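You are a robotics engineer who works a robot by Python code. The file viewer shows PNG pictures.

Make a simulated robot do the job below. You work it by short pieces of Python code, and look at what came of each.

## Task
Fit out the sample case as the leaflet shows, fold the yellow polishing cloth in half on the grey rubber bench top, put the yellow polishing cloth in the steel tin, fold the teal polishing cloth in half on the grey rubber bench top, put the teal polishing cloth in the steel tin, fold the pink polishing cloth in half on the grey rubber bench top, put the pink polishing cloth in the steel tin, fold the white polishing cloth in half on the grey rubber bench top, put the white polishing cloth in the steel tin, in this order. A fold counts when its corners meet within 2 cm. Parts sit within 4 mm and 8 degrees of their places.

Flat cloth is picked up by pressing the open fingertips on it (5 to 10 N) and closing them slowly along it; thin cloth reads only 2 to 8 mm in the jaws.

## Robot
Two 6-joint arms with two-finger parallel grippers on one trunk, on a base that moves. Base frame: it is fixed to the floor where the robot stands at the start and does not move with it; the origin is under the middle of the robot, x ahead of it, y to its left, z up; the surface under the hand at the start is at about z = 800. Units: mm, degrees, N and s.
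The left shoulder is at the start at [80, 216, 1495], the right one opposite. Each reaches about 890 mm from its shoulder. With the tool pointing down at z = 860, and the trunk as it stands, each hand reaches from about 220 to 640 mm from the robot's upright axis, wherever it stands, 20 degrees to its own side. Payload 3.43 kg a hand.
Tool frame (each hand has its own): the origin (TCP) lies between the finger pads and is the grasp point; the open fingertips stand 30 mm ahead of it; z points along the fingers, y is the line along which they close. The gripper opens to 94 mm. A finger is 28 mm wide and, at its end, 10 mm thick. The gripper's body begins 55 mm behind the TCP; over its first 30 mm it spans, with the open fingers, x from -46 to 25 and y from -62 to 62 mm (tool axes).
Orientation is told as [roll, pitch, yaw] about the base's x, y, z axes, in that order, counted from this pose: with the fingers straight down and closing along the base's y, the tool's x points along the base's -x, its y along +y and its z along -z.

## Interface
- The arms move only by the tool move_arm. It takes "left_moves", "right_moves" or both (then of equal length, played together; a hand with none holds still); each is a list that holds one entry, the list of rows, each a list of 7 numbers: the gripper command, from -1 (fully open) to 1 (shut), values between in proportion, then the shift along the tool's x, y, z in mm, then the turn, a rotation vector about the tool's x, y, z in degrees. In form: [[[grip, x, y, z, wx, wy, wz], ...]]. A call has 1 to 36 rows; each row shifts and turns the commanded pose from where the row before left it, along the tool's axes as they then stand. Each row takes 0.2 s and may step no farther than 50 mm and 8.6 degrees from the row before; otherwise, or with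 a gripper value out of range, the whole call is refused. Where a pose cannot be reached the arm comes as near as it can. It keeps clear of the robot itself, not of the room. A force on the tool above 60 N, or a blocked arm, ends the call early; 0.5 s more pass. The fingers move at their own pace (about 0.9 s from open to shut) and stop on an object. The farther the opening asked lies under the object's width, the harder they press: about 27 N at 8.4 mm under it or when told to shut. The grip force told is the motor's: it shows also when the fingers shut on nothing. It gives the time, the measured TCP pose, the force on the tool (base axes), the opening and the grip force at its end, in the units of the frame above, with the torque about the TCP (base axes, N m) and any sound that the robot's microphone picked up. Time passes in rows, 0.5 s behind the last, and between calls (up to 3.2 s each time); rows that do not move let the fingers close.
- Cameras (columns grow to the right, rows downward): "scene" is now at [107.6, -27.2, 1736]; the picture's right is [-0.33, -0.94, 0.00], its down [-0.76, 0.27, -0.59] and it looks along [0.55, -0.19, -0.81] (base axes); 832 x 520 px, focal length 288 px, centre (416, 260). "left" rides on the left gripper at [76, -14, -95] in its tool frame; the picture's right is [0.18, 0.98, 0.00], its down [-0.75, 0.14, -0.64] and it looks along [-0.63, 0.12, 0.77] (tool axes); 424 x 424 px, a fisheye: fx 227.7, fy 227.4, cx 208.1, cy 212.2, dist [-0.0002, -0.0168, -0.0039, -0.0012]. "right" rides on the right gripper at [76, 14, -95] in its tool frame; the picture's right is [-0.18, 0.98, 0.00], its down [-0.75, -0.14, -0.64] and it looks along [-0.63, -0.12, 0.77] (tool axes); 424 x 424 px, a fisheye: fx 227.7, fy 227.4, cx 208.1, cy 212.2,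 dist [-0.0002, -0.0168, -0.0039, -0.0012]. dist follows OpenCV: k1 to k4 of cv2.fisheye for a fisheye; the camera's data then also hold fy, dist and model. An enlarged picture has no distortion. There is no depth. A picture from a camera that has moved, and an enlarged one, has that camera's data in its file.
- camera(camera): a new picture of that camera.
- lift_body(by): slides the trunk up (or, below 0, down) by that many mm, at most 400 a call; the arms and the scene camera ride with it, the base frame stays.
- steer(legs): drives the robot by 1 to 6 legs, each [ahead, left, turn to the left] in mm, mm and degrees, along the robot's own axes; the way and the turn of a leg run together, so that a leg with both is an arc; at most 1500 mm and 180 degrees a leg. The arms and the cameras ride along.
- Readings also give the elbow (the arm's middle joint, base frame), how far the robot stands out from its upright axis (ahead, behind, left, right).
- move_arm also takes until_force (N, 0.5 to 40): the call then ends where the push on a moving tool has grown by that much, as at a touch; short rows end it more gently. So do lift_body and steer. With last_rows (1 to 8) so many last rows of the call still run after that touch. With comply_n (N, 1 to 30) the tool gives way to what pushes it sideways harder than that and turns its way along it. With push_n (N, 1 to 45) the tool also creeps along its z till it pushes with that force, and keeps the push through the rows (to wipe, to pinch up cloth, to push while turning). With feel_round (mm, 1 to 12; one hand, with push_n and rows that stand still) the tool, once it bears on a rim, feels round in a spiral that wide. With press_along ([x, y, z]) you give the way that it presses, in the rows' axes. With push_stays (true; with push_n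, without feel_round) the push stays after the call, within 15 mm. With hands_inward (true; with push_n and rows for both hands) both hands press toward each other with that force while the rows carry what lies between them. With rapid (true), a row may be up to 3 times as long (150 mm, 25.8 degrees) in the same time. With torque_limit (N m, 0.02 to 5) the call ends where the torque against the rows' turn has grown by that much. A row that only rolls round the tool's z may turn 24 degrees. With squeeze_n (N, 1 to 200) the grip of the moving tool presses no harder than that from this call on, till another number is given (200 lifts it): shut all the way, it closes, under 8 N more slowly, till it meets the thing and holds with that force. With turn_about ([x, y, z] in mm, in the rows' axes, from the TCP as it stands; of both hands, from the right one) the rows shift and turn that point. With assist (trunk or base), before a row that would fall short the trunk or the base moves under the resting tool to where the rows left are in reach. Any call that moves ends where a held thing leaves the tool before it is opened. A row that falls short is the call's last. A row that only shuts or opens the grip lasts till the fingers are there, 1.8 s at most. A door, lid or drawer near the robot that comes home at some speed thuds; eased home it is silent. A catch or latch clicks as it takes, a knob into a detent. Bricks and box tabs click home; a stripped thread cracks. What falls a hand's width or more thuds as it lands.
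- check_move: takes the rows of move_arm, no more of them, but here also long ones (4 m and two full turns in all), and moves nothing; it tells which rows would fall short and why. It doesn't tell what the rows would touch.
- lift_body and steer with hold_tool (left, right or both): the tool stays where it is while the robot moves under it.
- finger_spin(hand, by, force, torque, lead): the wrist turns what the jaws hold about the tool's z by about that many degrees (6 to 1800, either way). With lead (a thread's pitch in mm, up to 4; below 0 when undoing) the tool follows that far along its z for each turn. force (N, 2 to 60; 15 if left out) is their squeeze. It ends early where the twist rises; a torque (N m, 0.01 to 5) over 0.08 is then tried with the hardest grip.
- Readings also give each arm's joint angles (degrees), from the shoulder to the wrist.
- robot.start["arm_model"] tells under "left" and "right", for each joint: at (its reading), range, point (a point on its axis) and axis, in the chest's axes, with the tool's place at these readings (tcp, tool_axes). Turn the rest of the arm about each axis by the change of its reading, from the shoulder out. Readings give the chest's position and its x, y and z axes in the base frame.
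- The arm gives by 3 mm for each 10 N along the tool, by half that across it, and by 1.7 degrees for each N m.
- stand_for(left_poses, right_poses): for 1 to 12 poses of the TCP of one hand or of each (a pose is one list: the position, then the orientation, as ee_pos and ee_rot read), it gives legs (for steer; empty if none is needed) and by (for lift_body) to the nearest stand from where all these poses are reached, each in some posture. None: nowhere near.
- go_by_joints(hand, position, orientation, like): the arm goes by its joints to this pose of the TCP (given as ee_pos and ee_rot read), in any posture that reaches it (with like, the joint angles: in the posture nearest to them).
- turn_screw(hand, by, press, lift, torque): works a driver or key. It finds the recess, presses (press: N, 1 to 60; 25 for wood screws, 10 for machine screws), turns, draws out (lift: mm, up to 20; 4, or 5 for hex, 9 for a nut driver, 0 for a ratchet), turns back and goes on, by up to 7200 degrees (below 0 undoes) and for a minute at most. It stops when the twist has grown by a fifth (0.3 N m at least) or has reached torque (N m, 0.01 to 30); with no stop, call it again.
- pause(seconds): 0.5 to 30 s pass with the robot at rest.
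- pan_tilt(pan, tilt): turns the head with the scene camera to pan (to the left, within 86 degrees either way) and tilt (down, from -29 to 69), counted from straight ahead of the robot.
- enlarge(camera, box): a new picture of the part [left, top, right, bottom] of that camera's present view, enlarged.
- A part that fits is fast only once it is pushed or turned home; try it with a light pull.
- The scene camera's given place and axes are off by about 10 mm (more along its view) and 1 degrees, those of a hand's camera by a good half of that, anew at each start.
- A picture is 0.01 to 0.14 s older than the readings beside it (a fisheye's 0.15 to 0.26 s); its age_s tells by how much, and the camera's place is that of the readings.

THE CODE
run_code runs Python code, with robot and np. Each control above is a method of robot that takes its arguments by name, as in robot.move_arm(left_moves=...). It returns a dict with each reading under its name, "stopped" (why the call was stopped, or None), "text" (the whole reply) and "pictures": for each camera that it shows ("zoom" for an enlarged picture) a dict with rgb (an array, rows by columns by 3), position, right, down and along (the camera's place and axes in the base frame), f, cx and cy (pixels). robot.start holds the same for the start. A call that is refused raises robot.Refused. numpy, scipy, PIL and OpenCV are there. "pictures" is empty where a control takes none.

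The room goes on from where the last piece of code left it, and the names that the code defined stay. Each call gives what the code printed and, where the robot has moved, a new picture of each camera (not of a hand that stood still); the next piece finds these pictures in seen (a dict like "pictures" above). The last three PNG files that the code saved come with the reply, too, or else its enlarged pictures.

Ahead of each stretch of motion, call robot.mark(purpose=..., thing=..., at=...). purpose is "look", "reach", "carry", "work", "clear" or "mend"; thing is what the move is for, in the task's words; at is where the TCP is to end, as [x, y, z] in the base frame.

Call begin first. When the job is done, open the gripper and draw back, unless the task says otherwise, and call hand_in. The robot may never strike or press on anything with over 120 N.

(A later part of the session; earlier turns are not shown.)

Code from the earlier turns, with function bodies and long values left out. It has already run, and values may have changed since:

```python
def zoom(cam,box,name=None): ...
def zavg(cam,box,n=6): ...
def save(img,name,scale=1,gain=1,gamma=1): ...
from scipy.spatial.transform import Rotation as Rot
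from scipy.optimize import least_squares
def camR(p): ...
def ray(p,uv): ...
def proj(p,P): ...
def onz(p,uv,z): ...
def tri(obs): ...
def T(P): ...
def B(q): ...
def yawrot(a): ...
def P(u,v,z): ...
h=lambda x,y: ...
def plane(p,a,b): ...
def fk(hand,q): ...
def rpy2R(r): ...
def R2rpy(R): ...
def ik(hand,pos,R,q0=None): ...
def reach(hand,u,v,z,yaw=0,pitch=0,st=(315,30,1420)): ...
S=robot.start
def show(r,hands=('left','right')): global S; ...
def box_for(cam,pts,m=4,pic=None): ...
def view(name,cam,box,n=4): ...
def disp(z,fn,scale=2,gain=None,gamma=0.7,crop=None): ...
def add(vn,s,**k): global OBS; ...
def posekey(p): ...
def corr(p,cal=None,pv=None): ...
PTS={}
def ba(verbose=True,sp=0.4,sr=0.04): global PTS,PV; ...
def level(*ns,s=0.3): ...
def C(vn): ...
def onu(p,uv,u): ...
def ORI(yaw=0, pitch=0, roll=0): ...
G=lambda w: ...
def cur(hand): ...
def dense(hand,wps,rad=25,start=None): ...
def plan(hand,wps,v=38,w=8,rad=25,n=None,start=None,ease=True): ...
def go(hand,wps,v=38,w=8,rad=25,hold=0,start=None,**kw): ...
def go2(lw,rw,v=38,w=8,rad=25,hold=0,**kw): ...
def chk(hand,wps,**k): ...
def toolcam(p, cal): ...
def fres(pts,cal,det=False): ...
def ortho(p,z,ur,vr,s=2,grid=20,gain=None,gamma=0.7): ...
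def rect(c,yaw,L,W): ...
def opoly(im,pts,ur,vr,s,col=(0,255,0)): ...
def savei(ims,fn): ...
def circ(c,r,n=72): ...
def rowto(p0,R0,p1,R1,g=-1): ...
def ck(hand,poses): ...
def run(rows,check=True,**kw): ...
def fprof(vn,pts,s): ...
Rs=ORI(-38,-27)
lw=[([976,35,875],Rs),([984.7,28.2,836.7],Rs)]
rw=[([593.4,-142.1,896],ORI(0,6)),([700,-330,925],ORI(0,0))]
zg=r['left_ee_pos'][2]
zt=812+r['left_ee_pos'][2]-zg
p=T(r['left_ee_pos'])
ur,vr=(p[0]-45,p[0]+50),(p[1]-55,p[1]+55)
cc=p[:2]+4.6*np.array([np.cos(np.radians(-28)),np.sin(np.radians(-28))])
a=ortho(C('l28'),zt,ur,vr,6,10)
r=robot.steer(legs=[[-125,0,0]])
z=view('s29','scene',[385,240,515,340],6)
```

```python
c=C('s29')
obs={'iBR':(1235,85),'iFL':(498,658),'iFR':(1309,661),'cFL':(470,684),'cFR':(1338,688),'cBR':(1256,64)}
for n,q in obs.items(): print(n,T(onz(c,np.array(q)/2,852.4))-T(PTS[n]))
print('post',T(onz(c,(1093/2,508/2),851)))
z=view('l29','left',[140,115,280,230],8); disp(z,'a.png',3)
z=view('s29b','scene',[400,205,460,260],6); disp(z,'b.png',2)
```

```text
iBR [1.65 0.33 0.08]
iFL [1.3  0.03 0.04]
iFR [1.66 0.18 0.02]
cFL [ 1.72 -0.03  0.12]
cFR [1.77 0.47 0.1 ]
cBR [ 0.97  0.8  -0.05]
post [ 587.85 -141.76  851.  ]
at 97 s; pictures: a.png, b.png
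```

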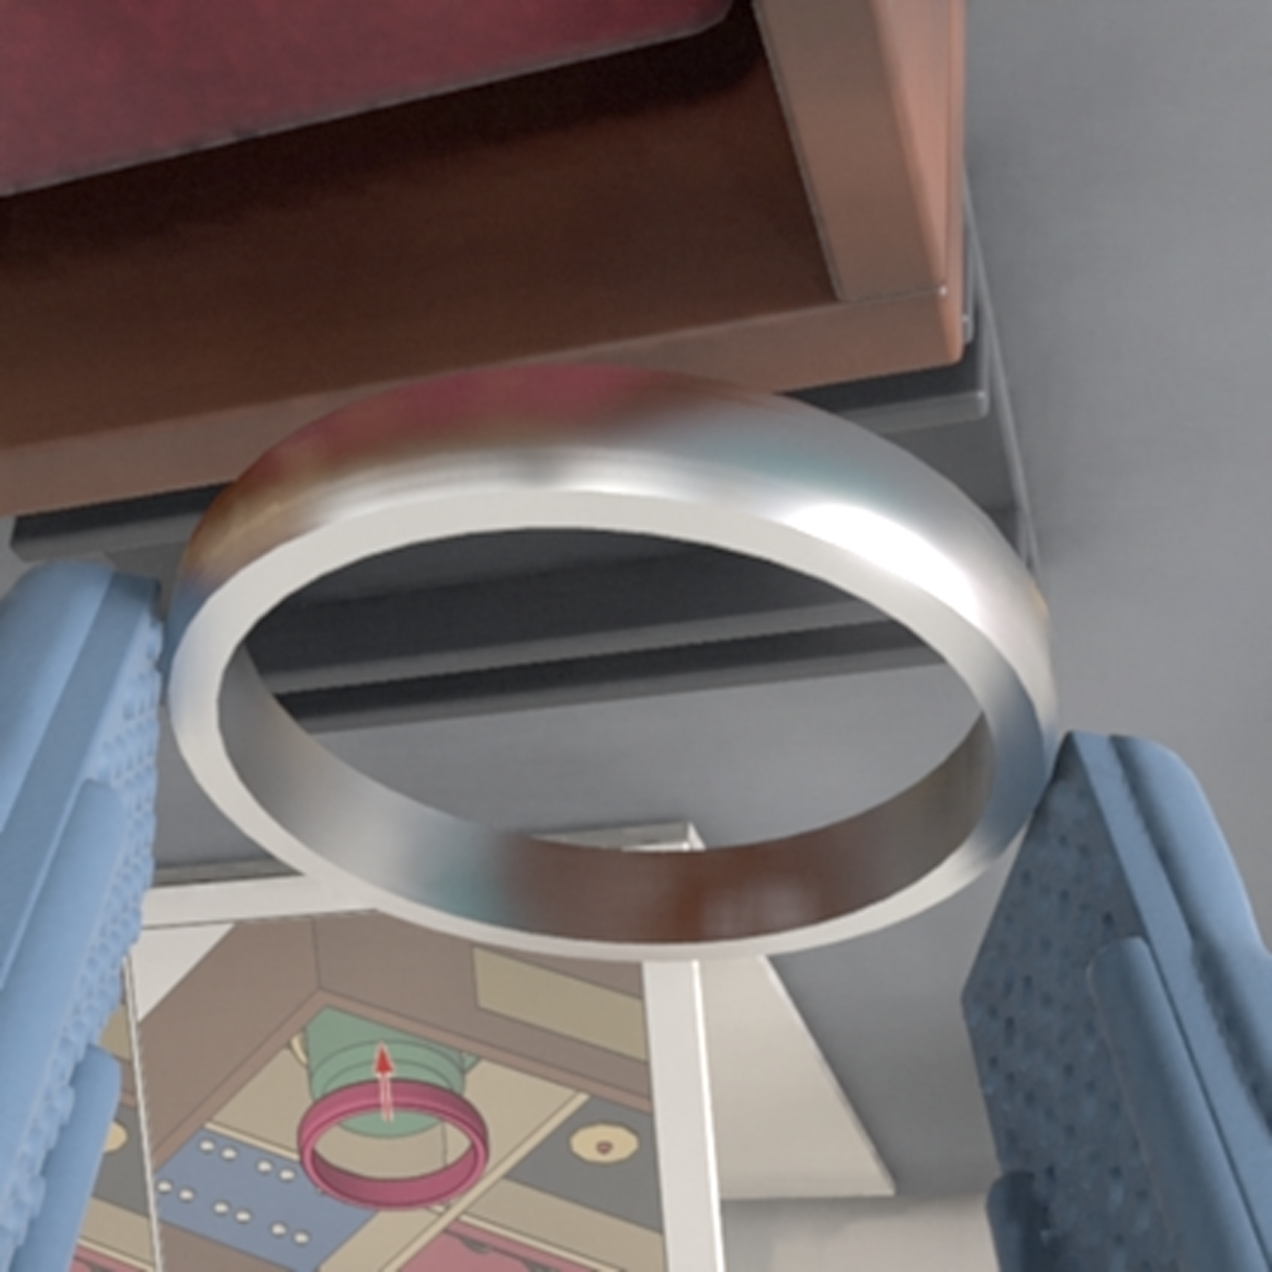

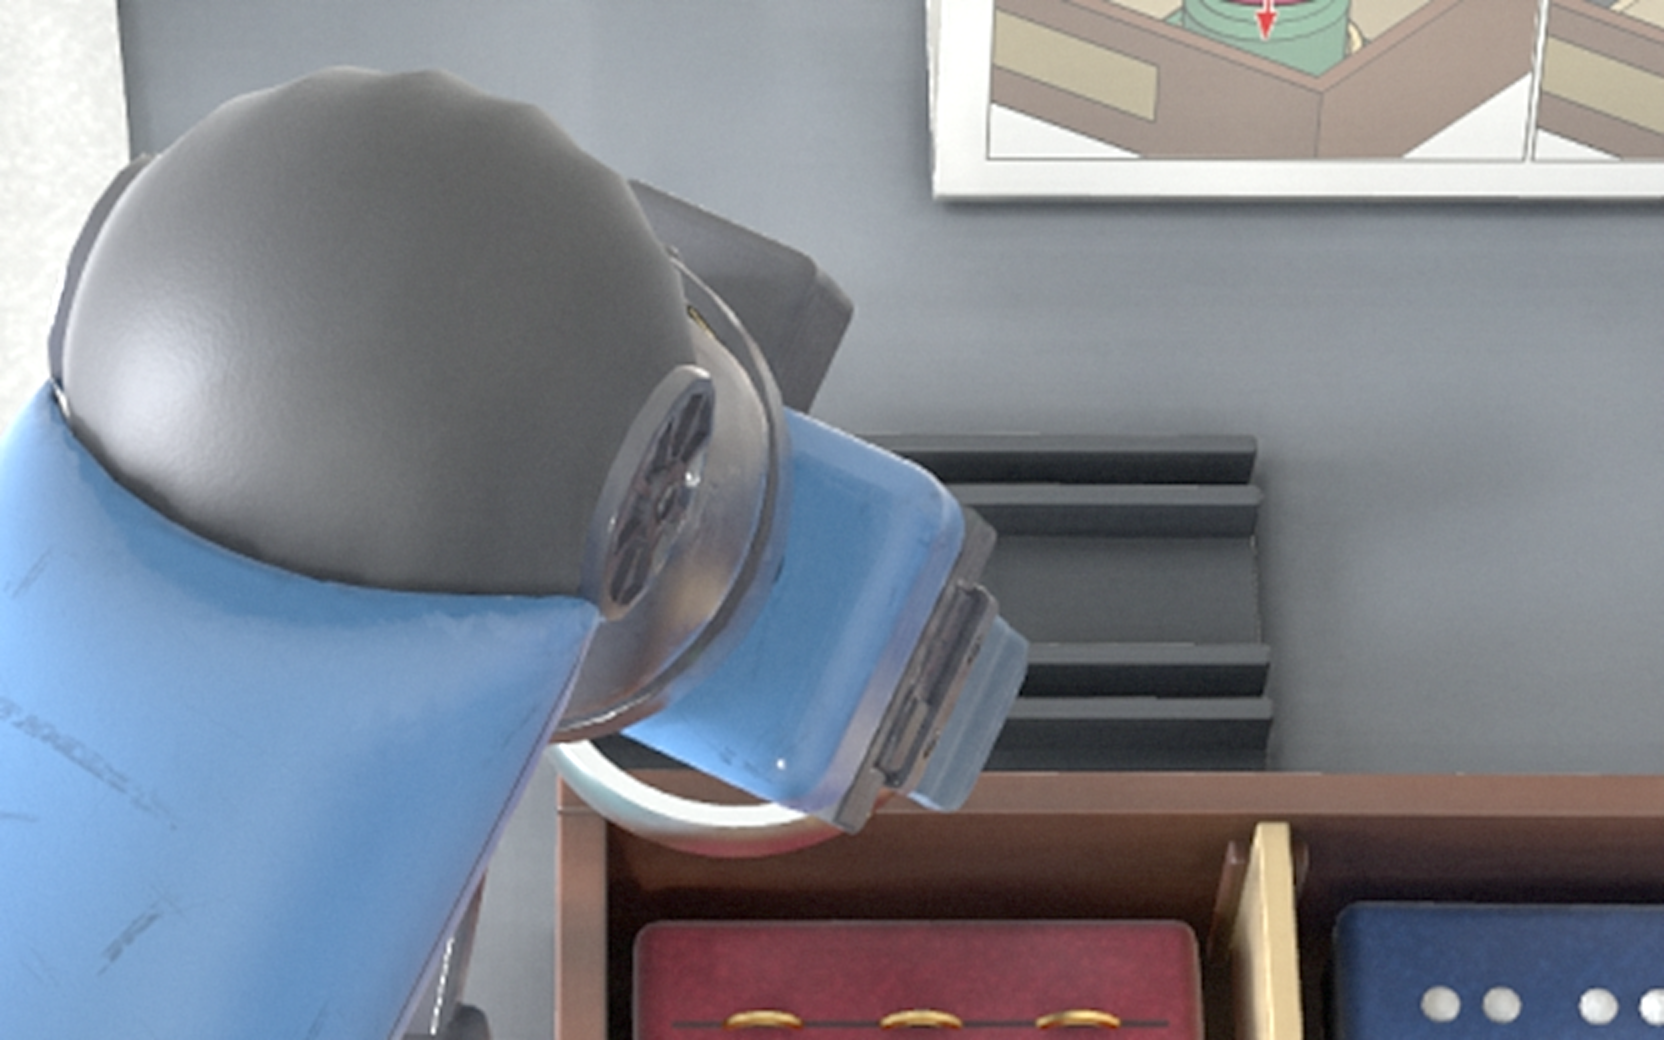

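```python
def fitring(vn,pts,s,rad,c0):
    c=C(vn); pts=np.array(pts)/s
    def f(x):
        n=Rot.from_rotvec([x[3],x[4],0]).apply([0,0,1.]); out=[]
        for uv in pts:
            d=T(ray(c,uv)); o=T(c['position']); X=o+d*((x[:3]-o)@n)/(d@n); out.append(np.linalg.norm(X-x[:3])-rad)
        return out
    s_=least_squares(f,np.r_[c0,0,0]); print('centre',s_.x[:3],'tilt about U,V',np.degrees(s_.x[3:]),'res',np.std(s_.fun)); return s_.x
p=T(S['left_ee_pos'])
x=fitring('l29',[(560,527),(400,545),(290,595),(235,655),(218,720),(250,800),(350,875),(500,925),(680,943),(850,912),(950,850),(992,760),(970,680),(900,625),(760,560)],3,29.5,p+[4,-2,-25])
print(x[:3]-p)
offS=cur('left')[1].T@B(x[:3]-p); nS=cur('left')[1].T@B(Rot.from_rotvec([x[3],x[4],0]).apply([0,0,1.])); print(offS,nS,np.degrees(np.arctan2(nS[0],-nS[2])))
```

```text
centre [736.9    3.99 880.2 ] tilt about U,V [-0.72 -0.07] res 0.2188746192805999
[  7.87  -4.57 -27.1 ]
[ 4.3  -0.28 28.26] [-0.45  0.01 -0.89] -26.800893763506558
at 97 s; pictures: none, as the robot has not moved
```

```python
Rp=ORI(-21,-27)
r=go('left',[([579.7,-139.0,909],Rp),([579.7,-139.0,893],)],v=32,rad=10,hold=1)
z=view('l30','left',[130,100,290,235],8); disp(z,'b.png',2)
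z=view('r30','right',[330,80,424,190],8)
zt=S['left_ee_pos'][2]-26.7
ur,vr=(540,635),(-200,-85)
a=ortho(C('l30'),zt,ur,vr,6,10); opoly(a,circ((587.4,-142),33.4),ur,vr,6,(255,0,0))
b=ortho(C('l30'),851,ur,vr,6,10); opoly(b,circ((587.4,-142),23.7),ur,vr,6,(255,0,0))
c=ortho(C('r30'),zt,ur,vr,6,10); opoly(c,circ((587.4,-142),33.4),ur,vr,6,(255,0,0)); savei([a,b,c],'a.png')
```

```text
t 99.1 stopped None
left T [ 580.47 -139.05  893.2 ] rot [  0.1 -26.8 -20.8] F [ 0.98 -0.07  0.3 ] tq [0.18, 0.02, -0.06] w 67.7 gf 10.4 q [-56.6, 11.0, 0.0, 90.2, -15.3, -79.0, 34.8]
chest [ 177.95   26.56 1399.9 ] base [176.2, -35.9, -19.0]
left joints allow a turn about the tool's z of [200.0, -130.0]
at 99 s; pictures: scene, left, b.png
```

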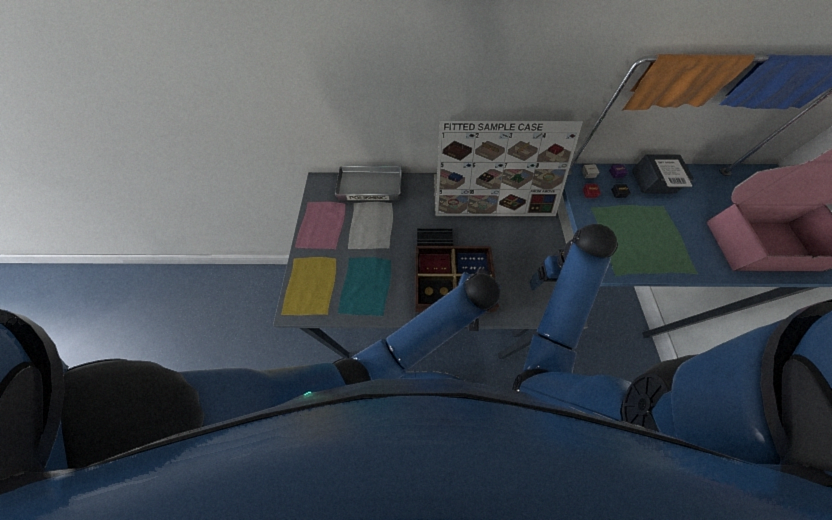

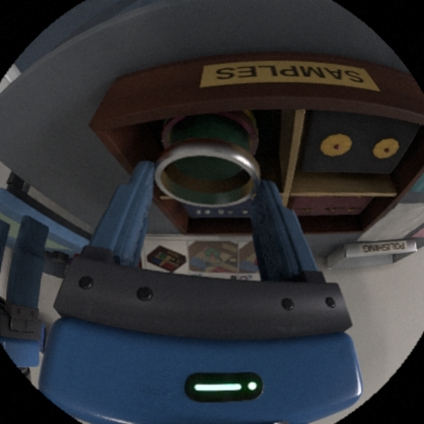

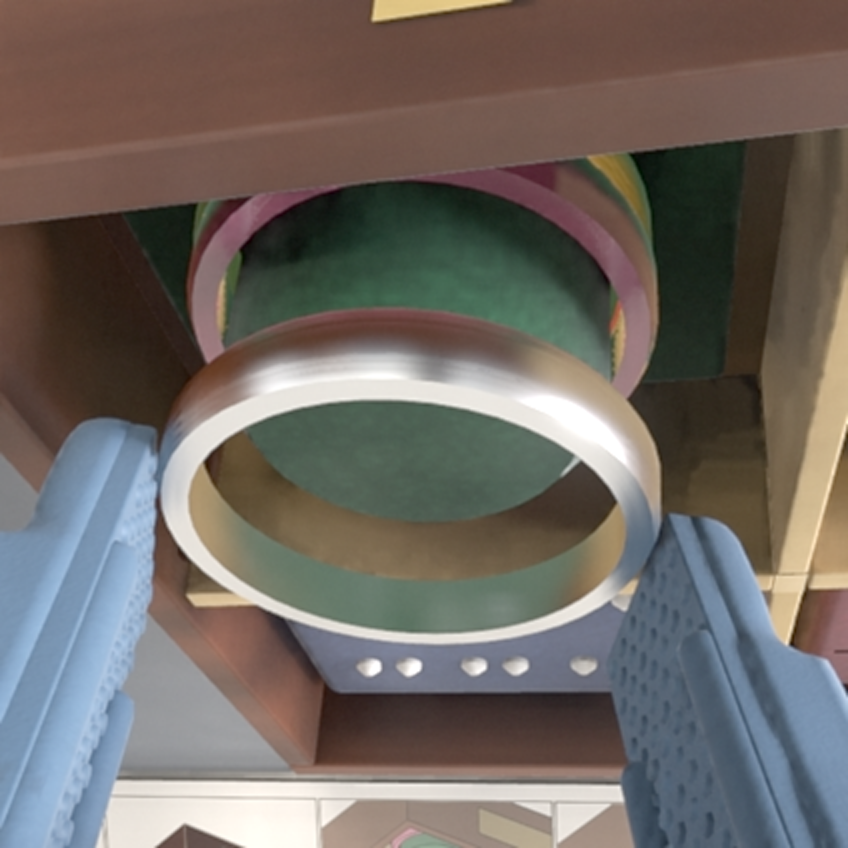

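View /workdir/runs/start0/a.png

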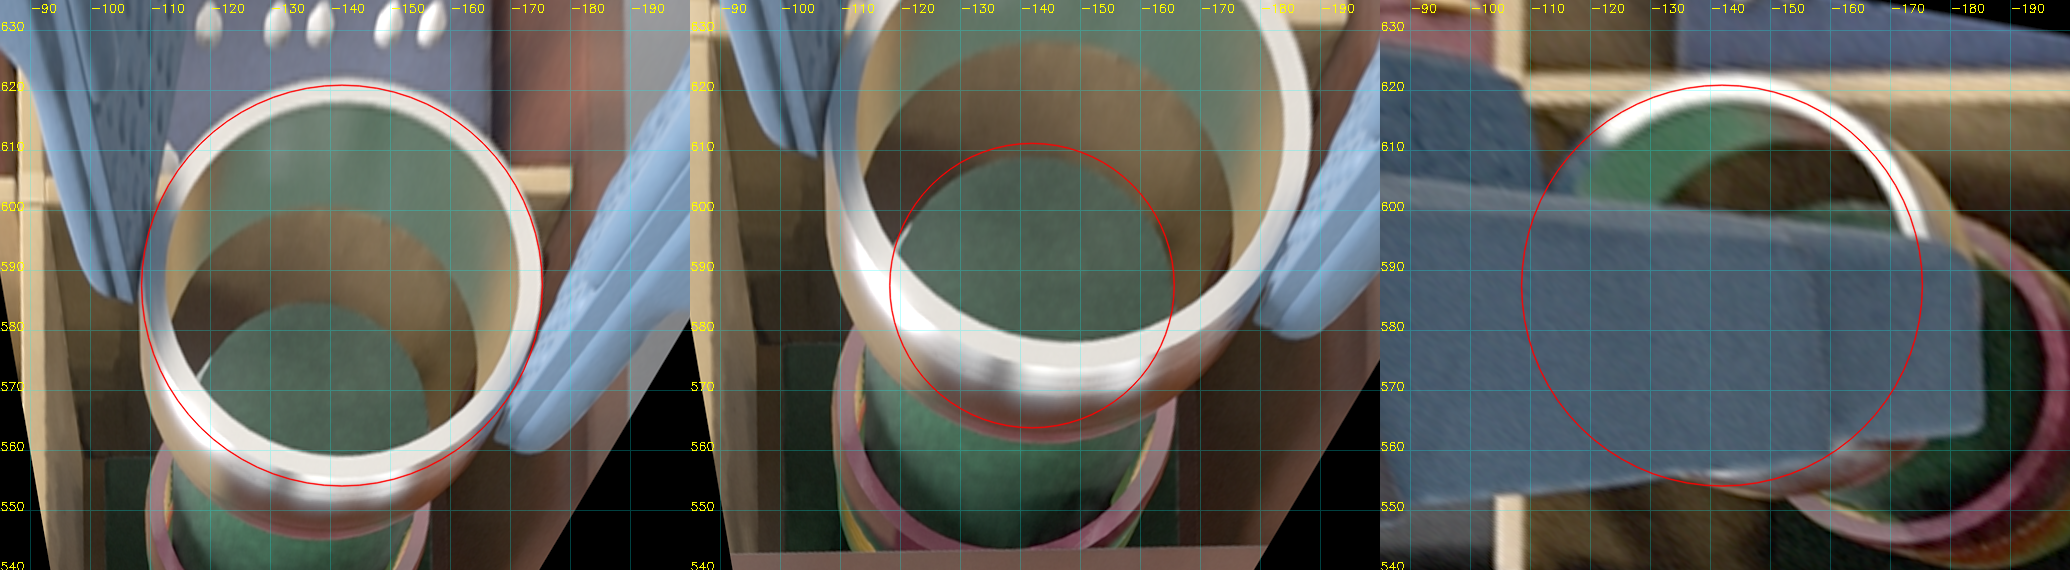

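```python
r=go('left',[([578.4,-139.0,890],Rp),([578.4,-139.0,868],)],v=4,rad=0,until_force=5)
z=view('l31','left',[130,100,290,235],4); disp(z,'b.png',2)
print(r['left_ee_pos'][2])
if r['left_ee_pos'][2]<874:
    robot.mark(purpose='clear',thing='silver bangle',at=P(578,-139,910))
    r=run({'left':[[G(73),0,0,0,0,0,0]]})
    z=view('l32','left',[130,100,290,235],4); disp(z,'c.png',2)
z=view('s32','scene',[275,250,395,322],6)
savei([ortho(C('s32'),802.5,(510,740),(90,450),3,10)],'d.png')
```

```text
t 101.3 stopped stopped in row 8 (left hand): the force on the tool changed by as much as was asked; the commanded pose now lies on the row's line, as far along as the tool got
left T [ 578.83 -139.23  871.2 ] rot [ -0.2 -27.2 -21.2] F [ 1.36 -1.1   2.3 ] tq [0.24, -0.15, -0.01] w 67.7 gf 10.3 q [-56.7, 10.3, 0.0, 86.9, -15.5, -74.7, 35.6]
chest [ 178.24   26.35 1399.9 ] base [176.2, -36.0, -19.0]
left joints allow a turn about the tool's z of [200.0, -130.0]
stopped in row 8 (left hand) the force on the tool changed by as much as was asked; the commanded pose now lies on the row's line, as far along as the tool got
871.2
t 102.1 stopped None
left T [ 577.81 -139.06  870.7 ] rot [ -0.2 -27.2 -21.2] F [ 1.71 -1.19  0.1 ] tq [0.4, -0.13, -0.02] w 72.7 gf 0.0 q [-56.8, 10.3, 0.0, 86.9, -15.5, -74.7, 35.7]
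chest [ 177.98   26.47 1399.9 ] base [176.1, -35.9, -19.0]
left_mean force [1.12, -1.57, 1.24]
right_mean force [-0.07, -1.57, -0.02]
left joints allow a turn about the tool's z of [200.0, -130.0]
at 102 s; pictures: scene, left, b.png, c.png, d.png
```

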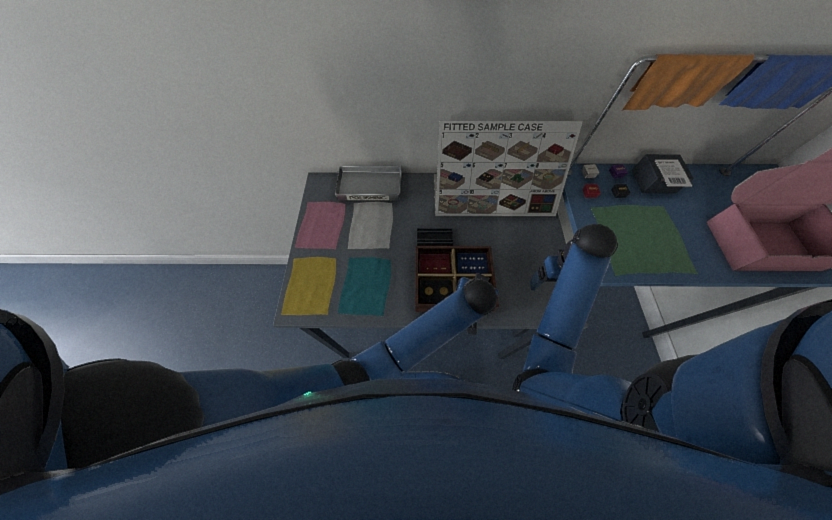

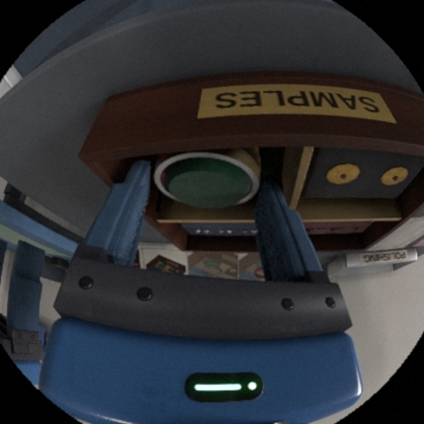

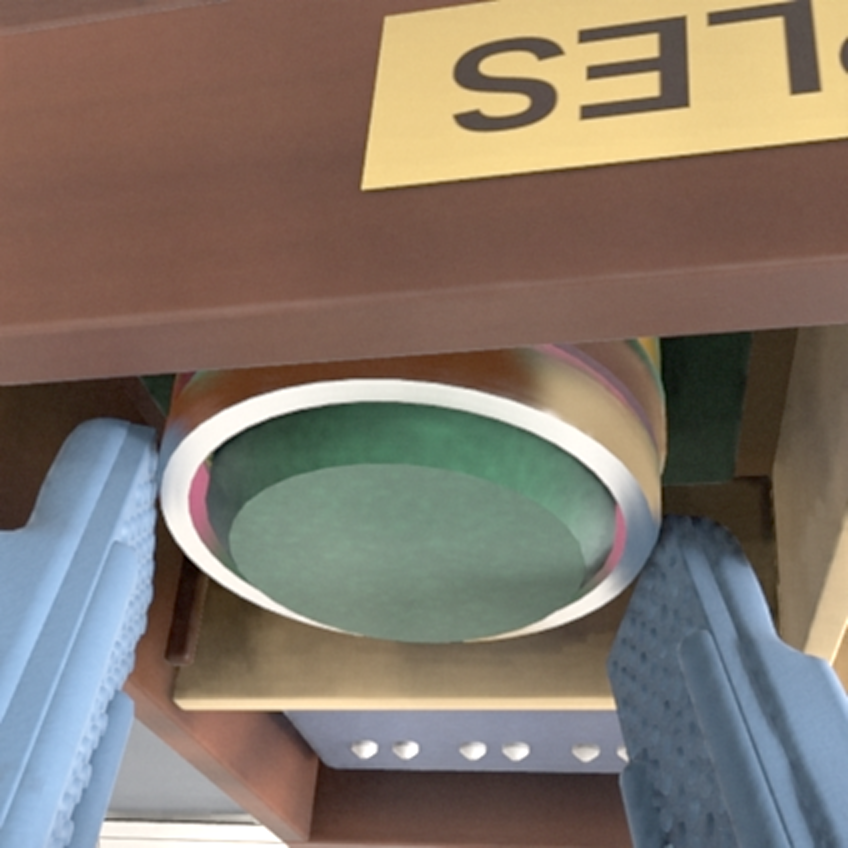

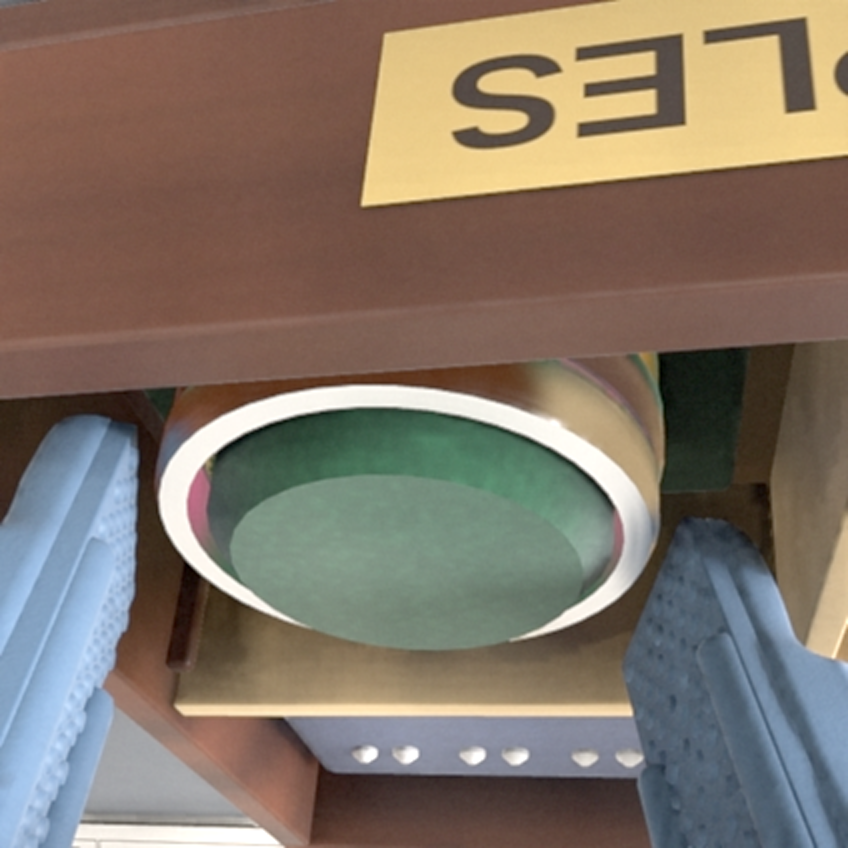

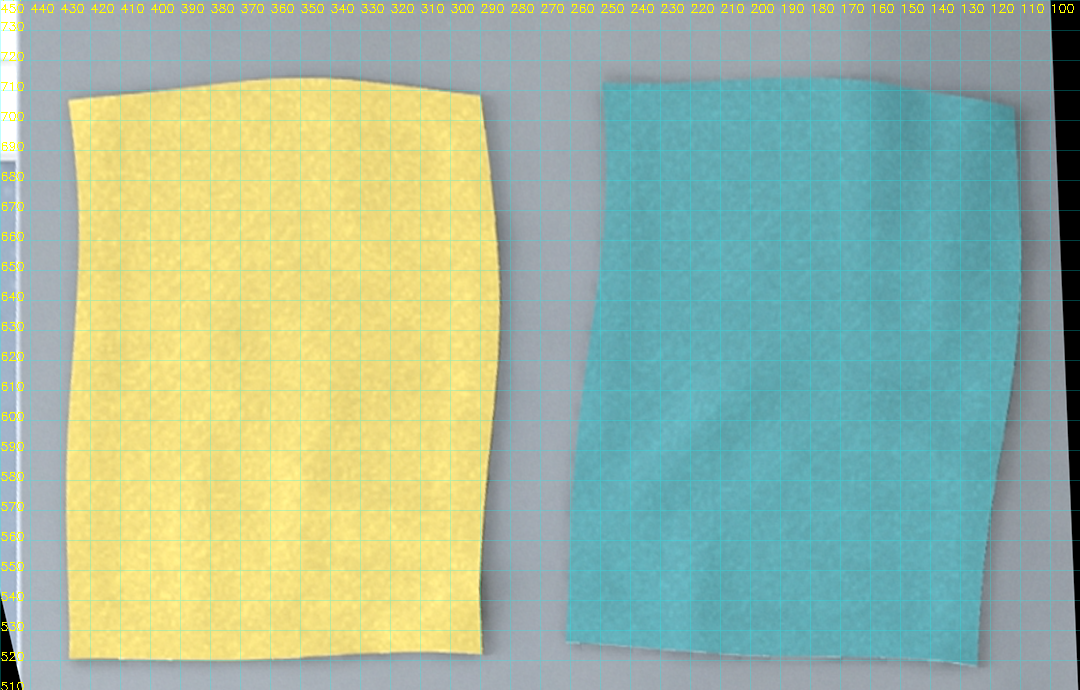

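```python
robot.mark(purpose='reach',thing='yellow polishing cloth, near edge',at=P(546,358,832))
r=go('left',[([577.8,-139,912],),([560,250,905],ORI(-80,-5),G(44)),([546,358,875],ORI(-90),G(40)),([546,358,836],)],v=40,rad=18,squeeze_n=200)
z=view('s33','scene',[405,238,505,320],6); disp(z,'a.png',1.5)
z=view('l33','left',[100,40,320,230],4); disp(z,'b.png',2)
c=C('s33'); ur,vr=(525,740),(-215,40)
a=ortho(c,844.3,ur,vr,5,10); opoly(a,circ((586.6,-142.2),33.4),ur,vr,5,(255,0,0)); savei([a],'c.png')
```

```text
t 105.7 stopped None
left T [545.15 357.94 836.9 ] rot [ -0.1   0.1 -89.8] F [0.32 0.86 0.1 ] tq [-0.24, 0.1, 0.11] w 41.7 gf 0.0 q [20.4, -6.9, 0.0, 104.7, -0.1, -97.9, -111.2]
chest [ 178.07   26.5  1399.9 ] base [176.1, -35.9, -19.0]
left joints allow a turn about the tool's z of [60.0, -280.0]
at 106 s; pictures: scene, left, a.png, b.png, c.png
```

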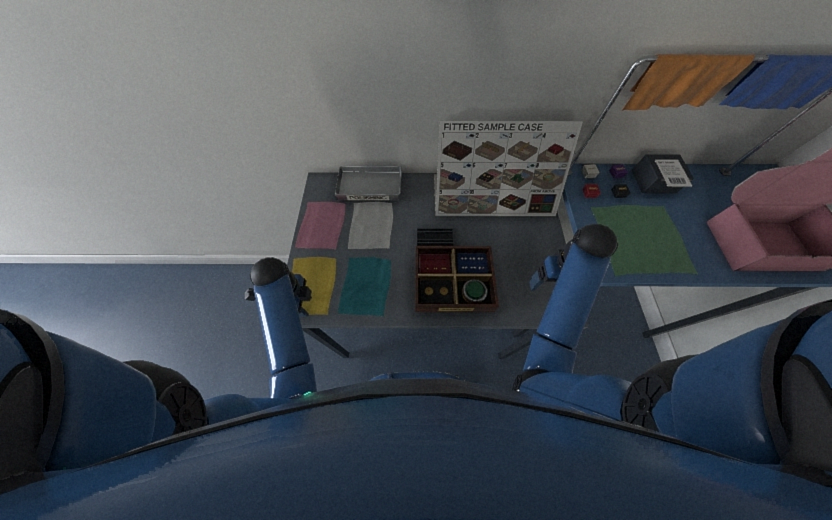

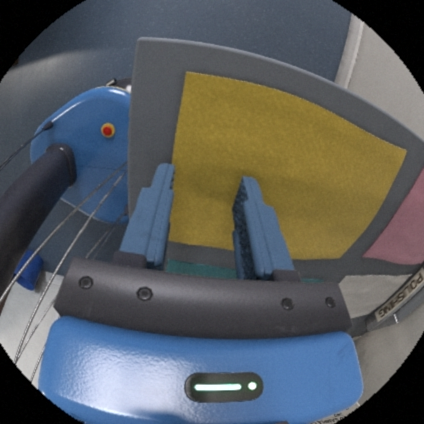

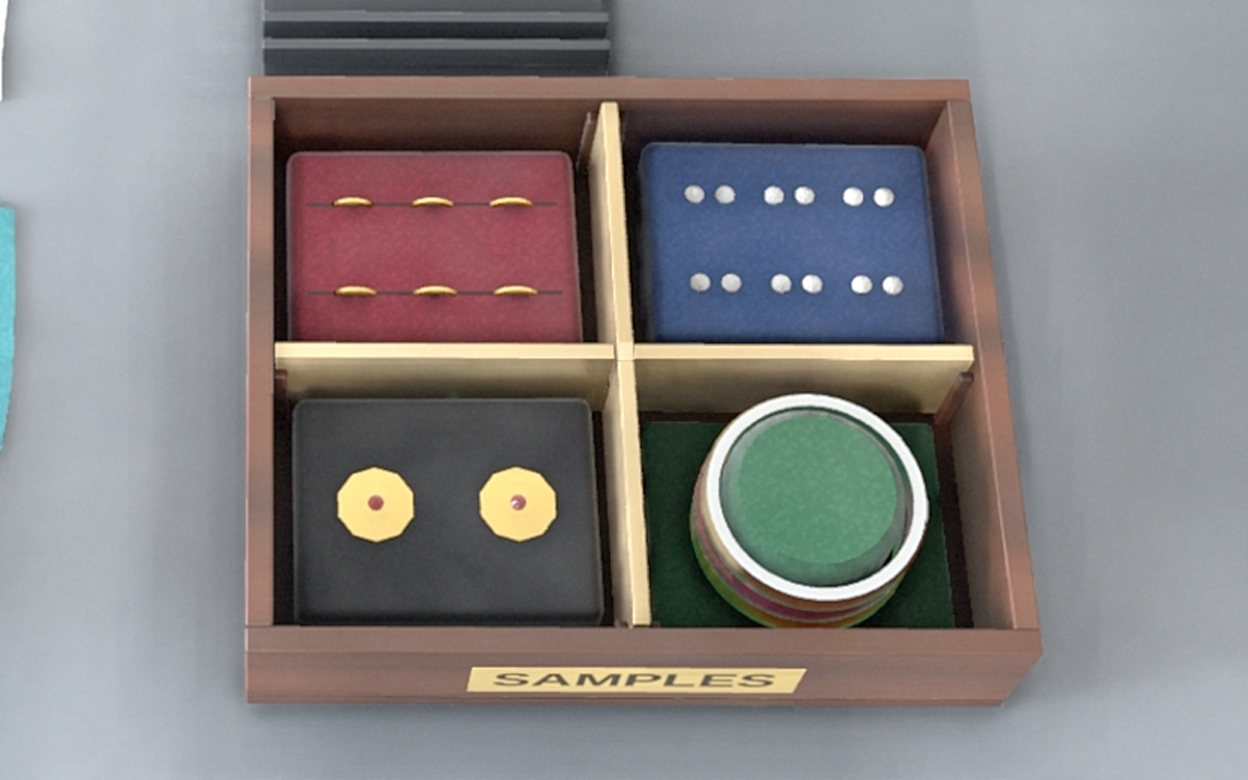

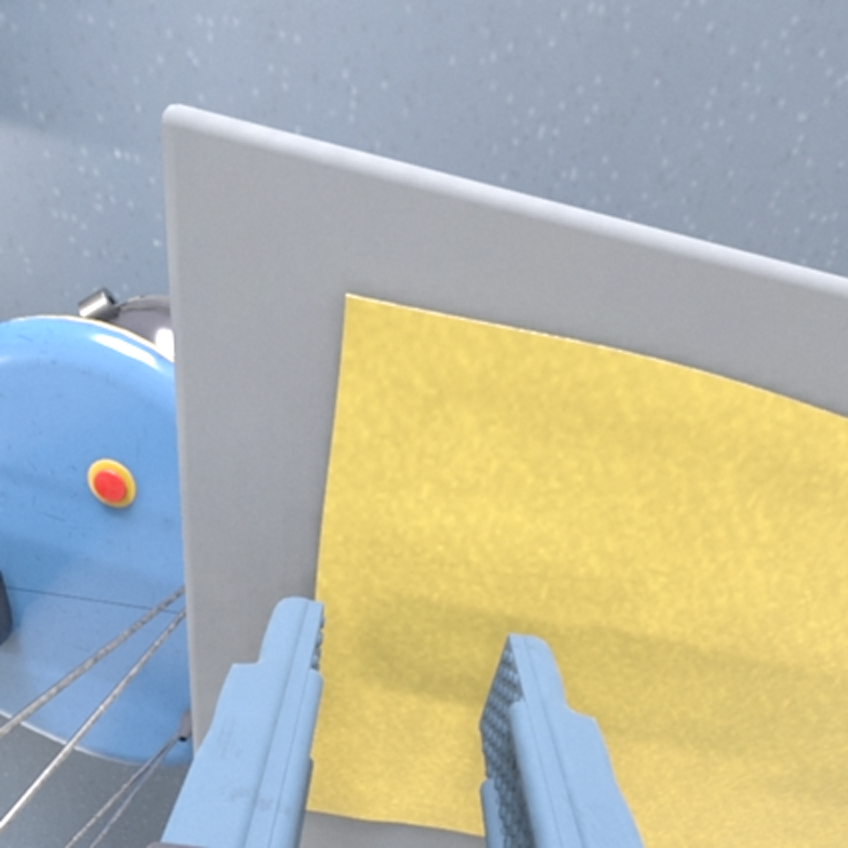

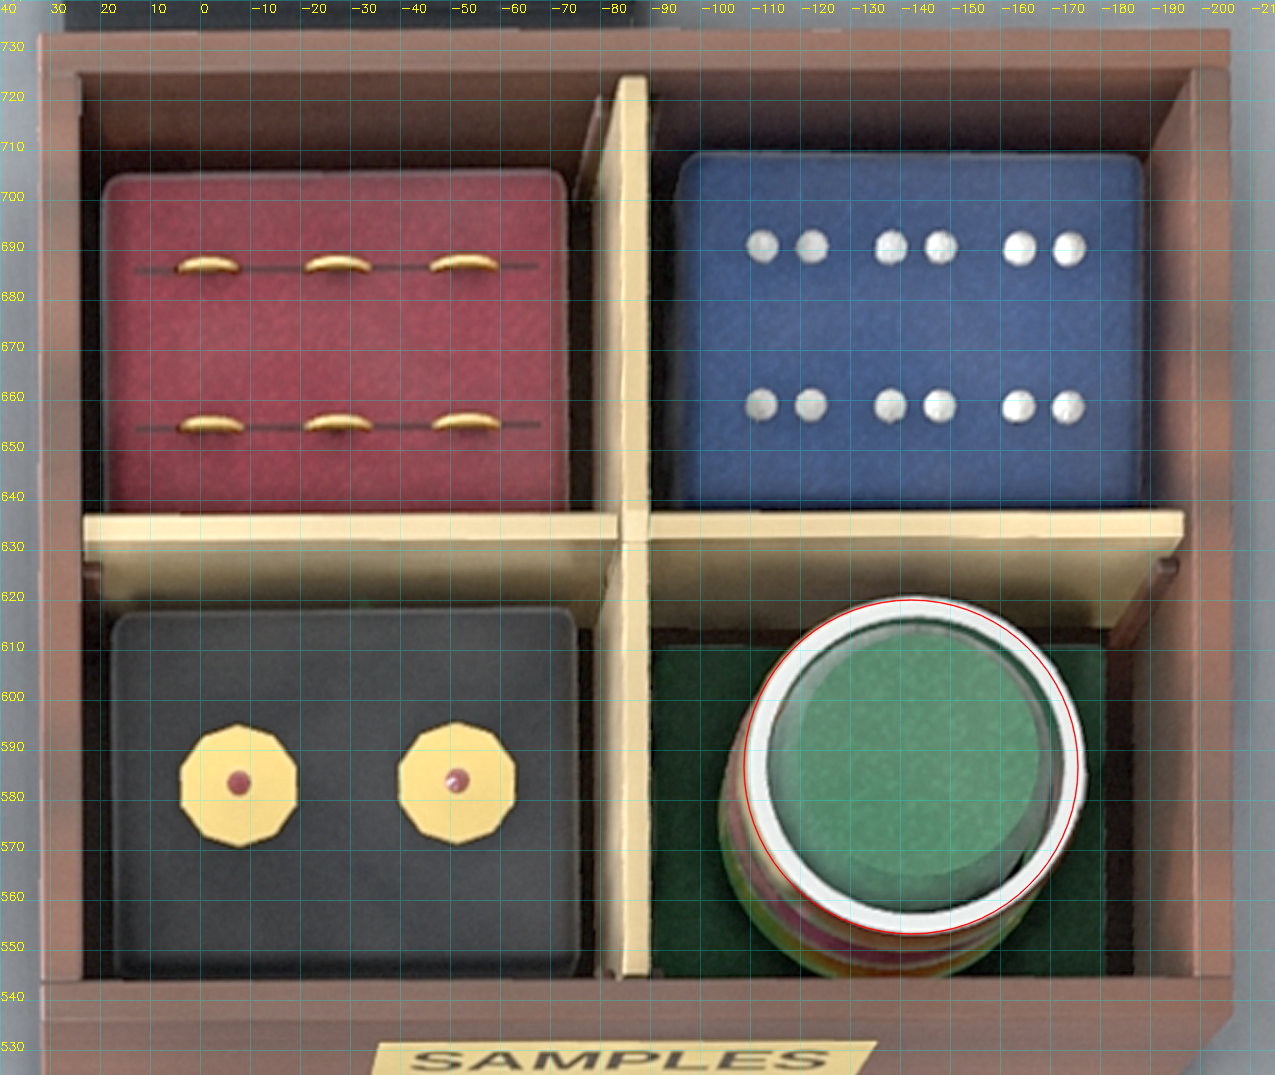

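```python
def pinch(hand,w0,n=8,F=7,first=None):
    rows=(first or [])+[[G(w0),0,0,0,0,0,0]]*3+[[G(w0*(1-(i+1)/n)),0,0,0,0,0,0] for i in range(n)]+[[1,0,0,0,0,0,0]]
    return run({hand:rows},push_n=F)
robot.mark(purpose='work',thing='yellow polishing cloth: pinch the near edge',at=P(547,358,832))
r=pinch('left',40,first=plan('left',[([547,358,835],)],ease=False))
z=view('l34','left',[130,50,330,260],4); disp(z,'a.png',3)
z=view('s34','scene',[270,250,350,322],4); disp(z,'b.png',1.5)
```

```text
t 113.2 stopped None
left T [546.33 357.62 831.6 ] rot [ -0.4   0.1 -89.8] F [-2.67  1.48  7.3 ] tq [-0.29, -0.04, -0.04] w 7.4 gf 9.7 q [20.2, -6.5, 0.0, 103.3, -0.2, -97.1, -111.0]
chest [ 177.13   26.16 1399.9 ] base [176.1, -35.9, -19.0]
left_mean force [-1.4, 2.09, 7.03]
right_mean force [-0.28, -1.82, -0.49]
left joints allow a turn about the tool's z of [60.0, -280.0]
at 113 s; pictures: scene, left, a.png, b.png
```

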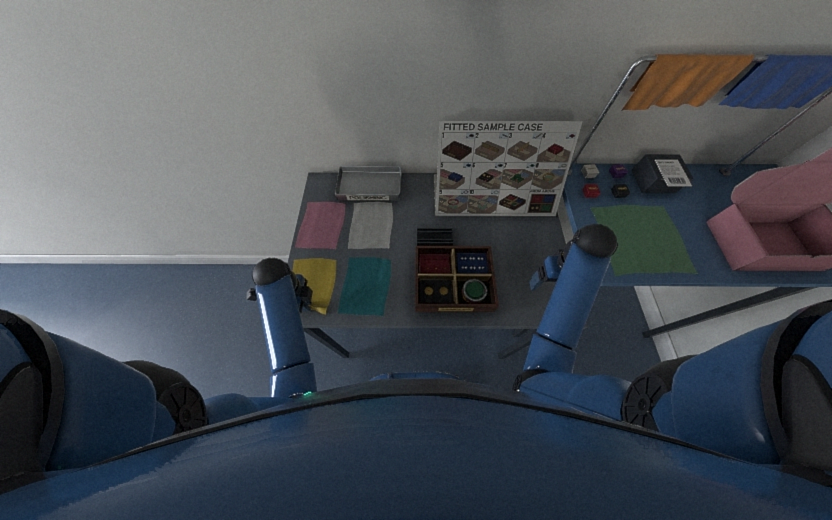

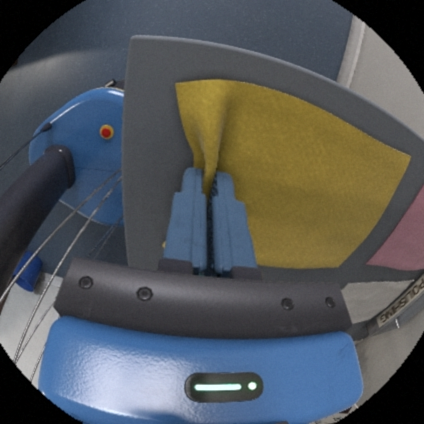

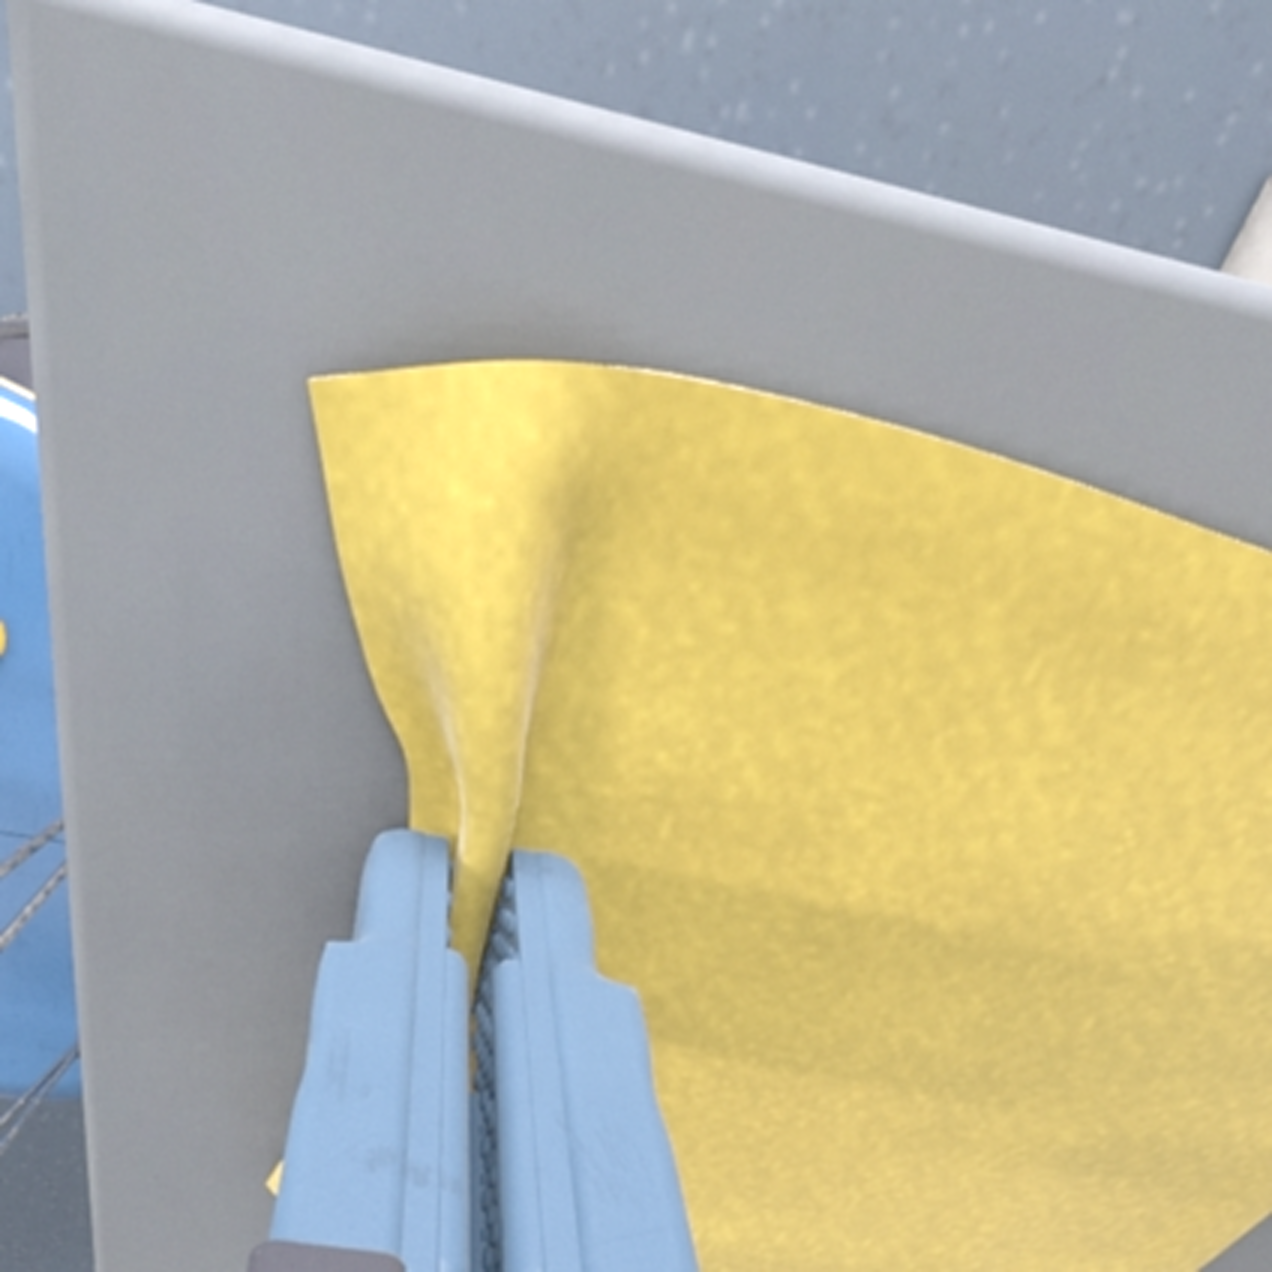

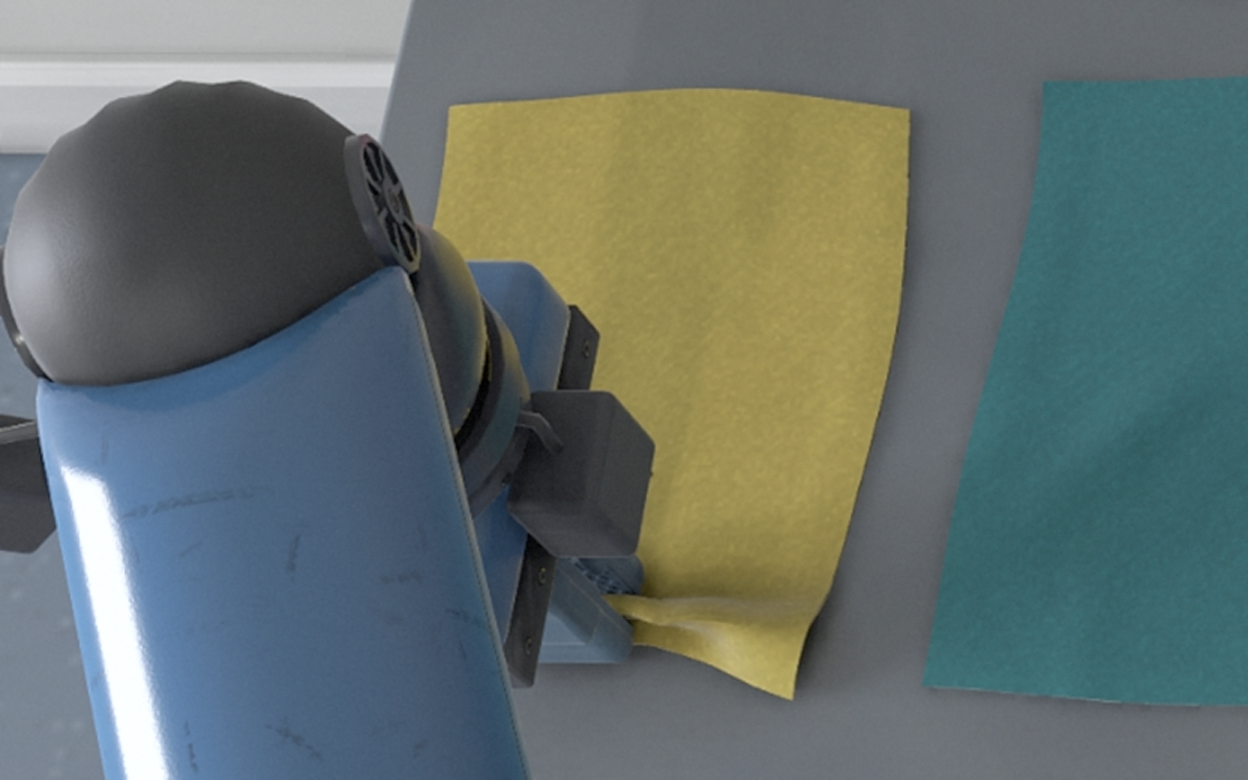

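```python
robot.mark(purpose='work',thing='yellow polishing cloth: fold in half',at=P(660,358,845))
r=go('left',[([552,358,858],),([575,358,882],ORI(-90,0,-4)),([612,358,892],ORI(-90,0,-8))],v=12,rad=15,hold=1)
z=view('l35','left',[100,40,400,280],4); disp(z,'a.png',3)
z=view('s35','scene',[270,245,350,322],4); disp(z,'b.png',1.5)
z=view('r35','right',[330,100,424,290],4); disp(z,'c.png',2)
```

```text
t 115.6 stopped None
left T [612.84 358.21 890.6 ] rot [ -7.6   0.1 -89.8] F [ 2.86  0.62 -0.7 ] tq [0.02, 0.39, 0.03] w 7.3 gf 9.2 q [15.6, 7.8, 0.0, 97.4, -2.4, -112.6, -107.1]
chest [ 178.23   26.67 1399.9 ] base [176.1, -35.9, -19.0]
left joints allow a turn about the tool's z of [60.0, -280.0]
at 116 s; pictures: scene, left, a.png, b.png, c.png
```

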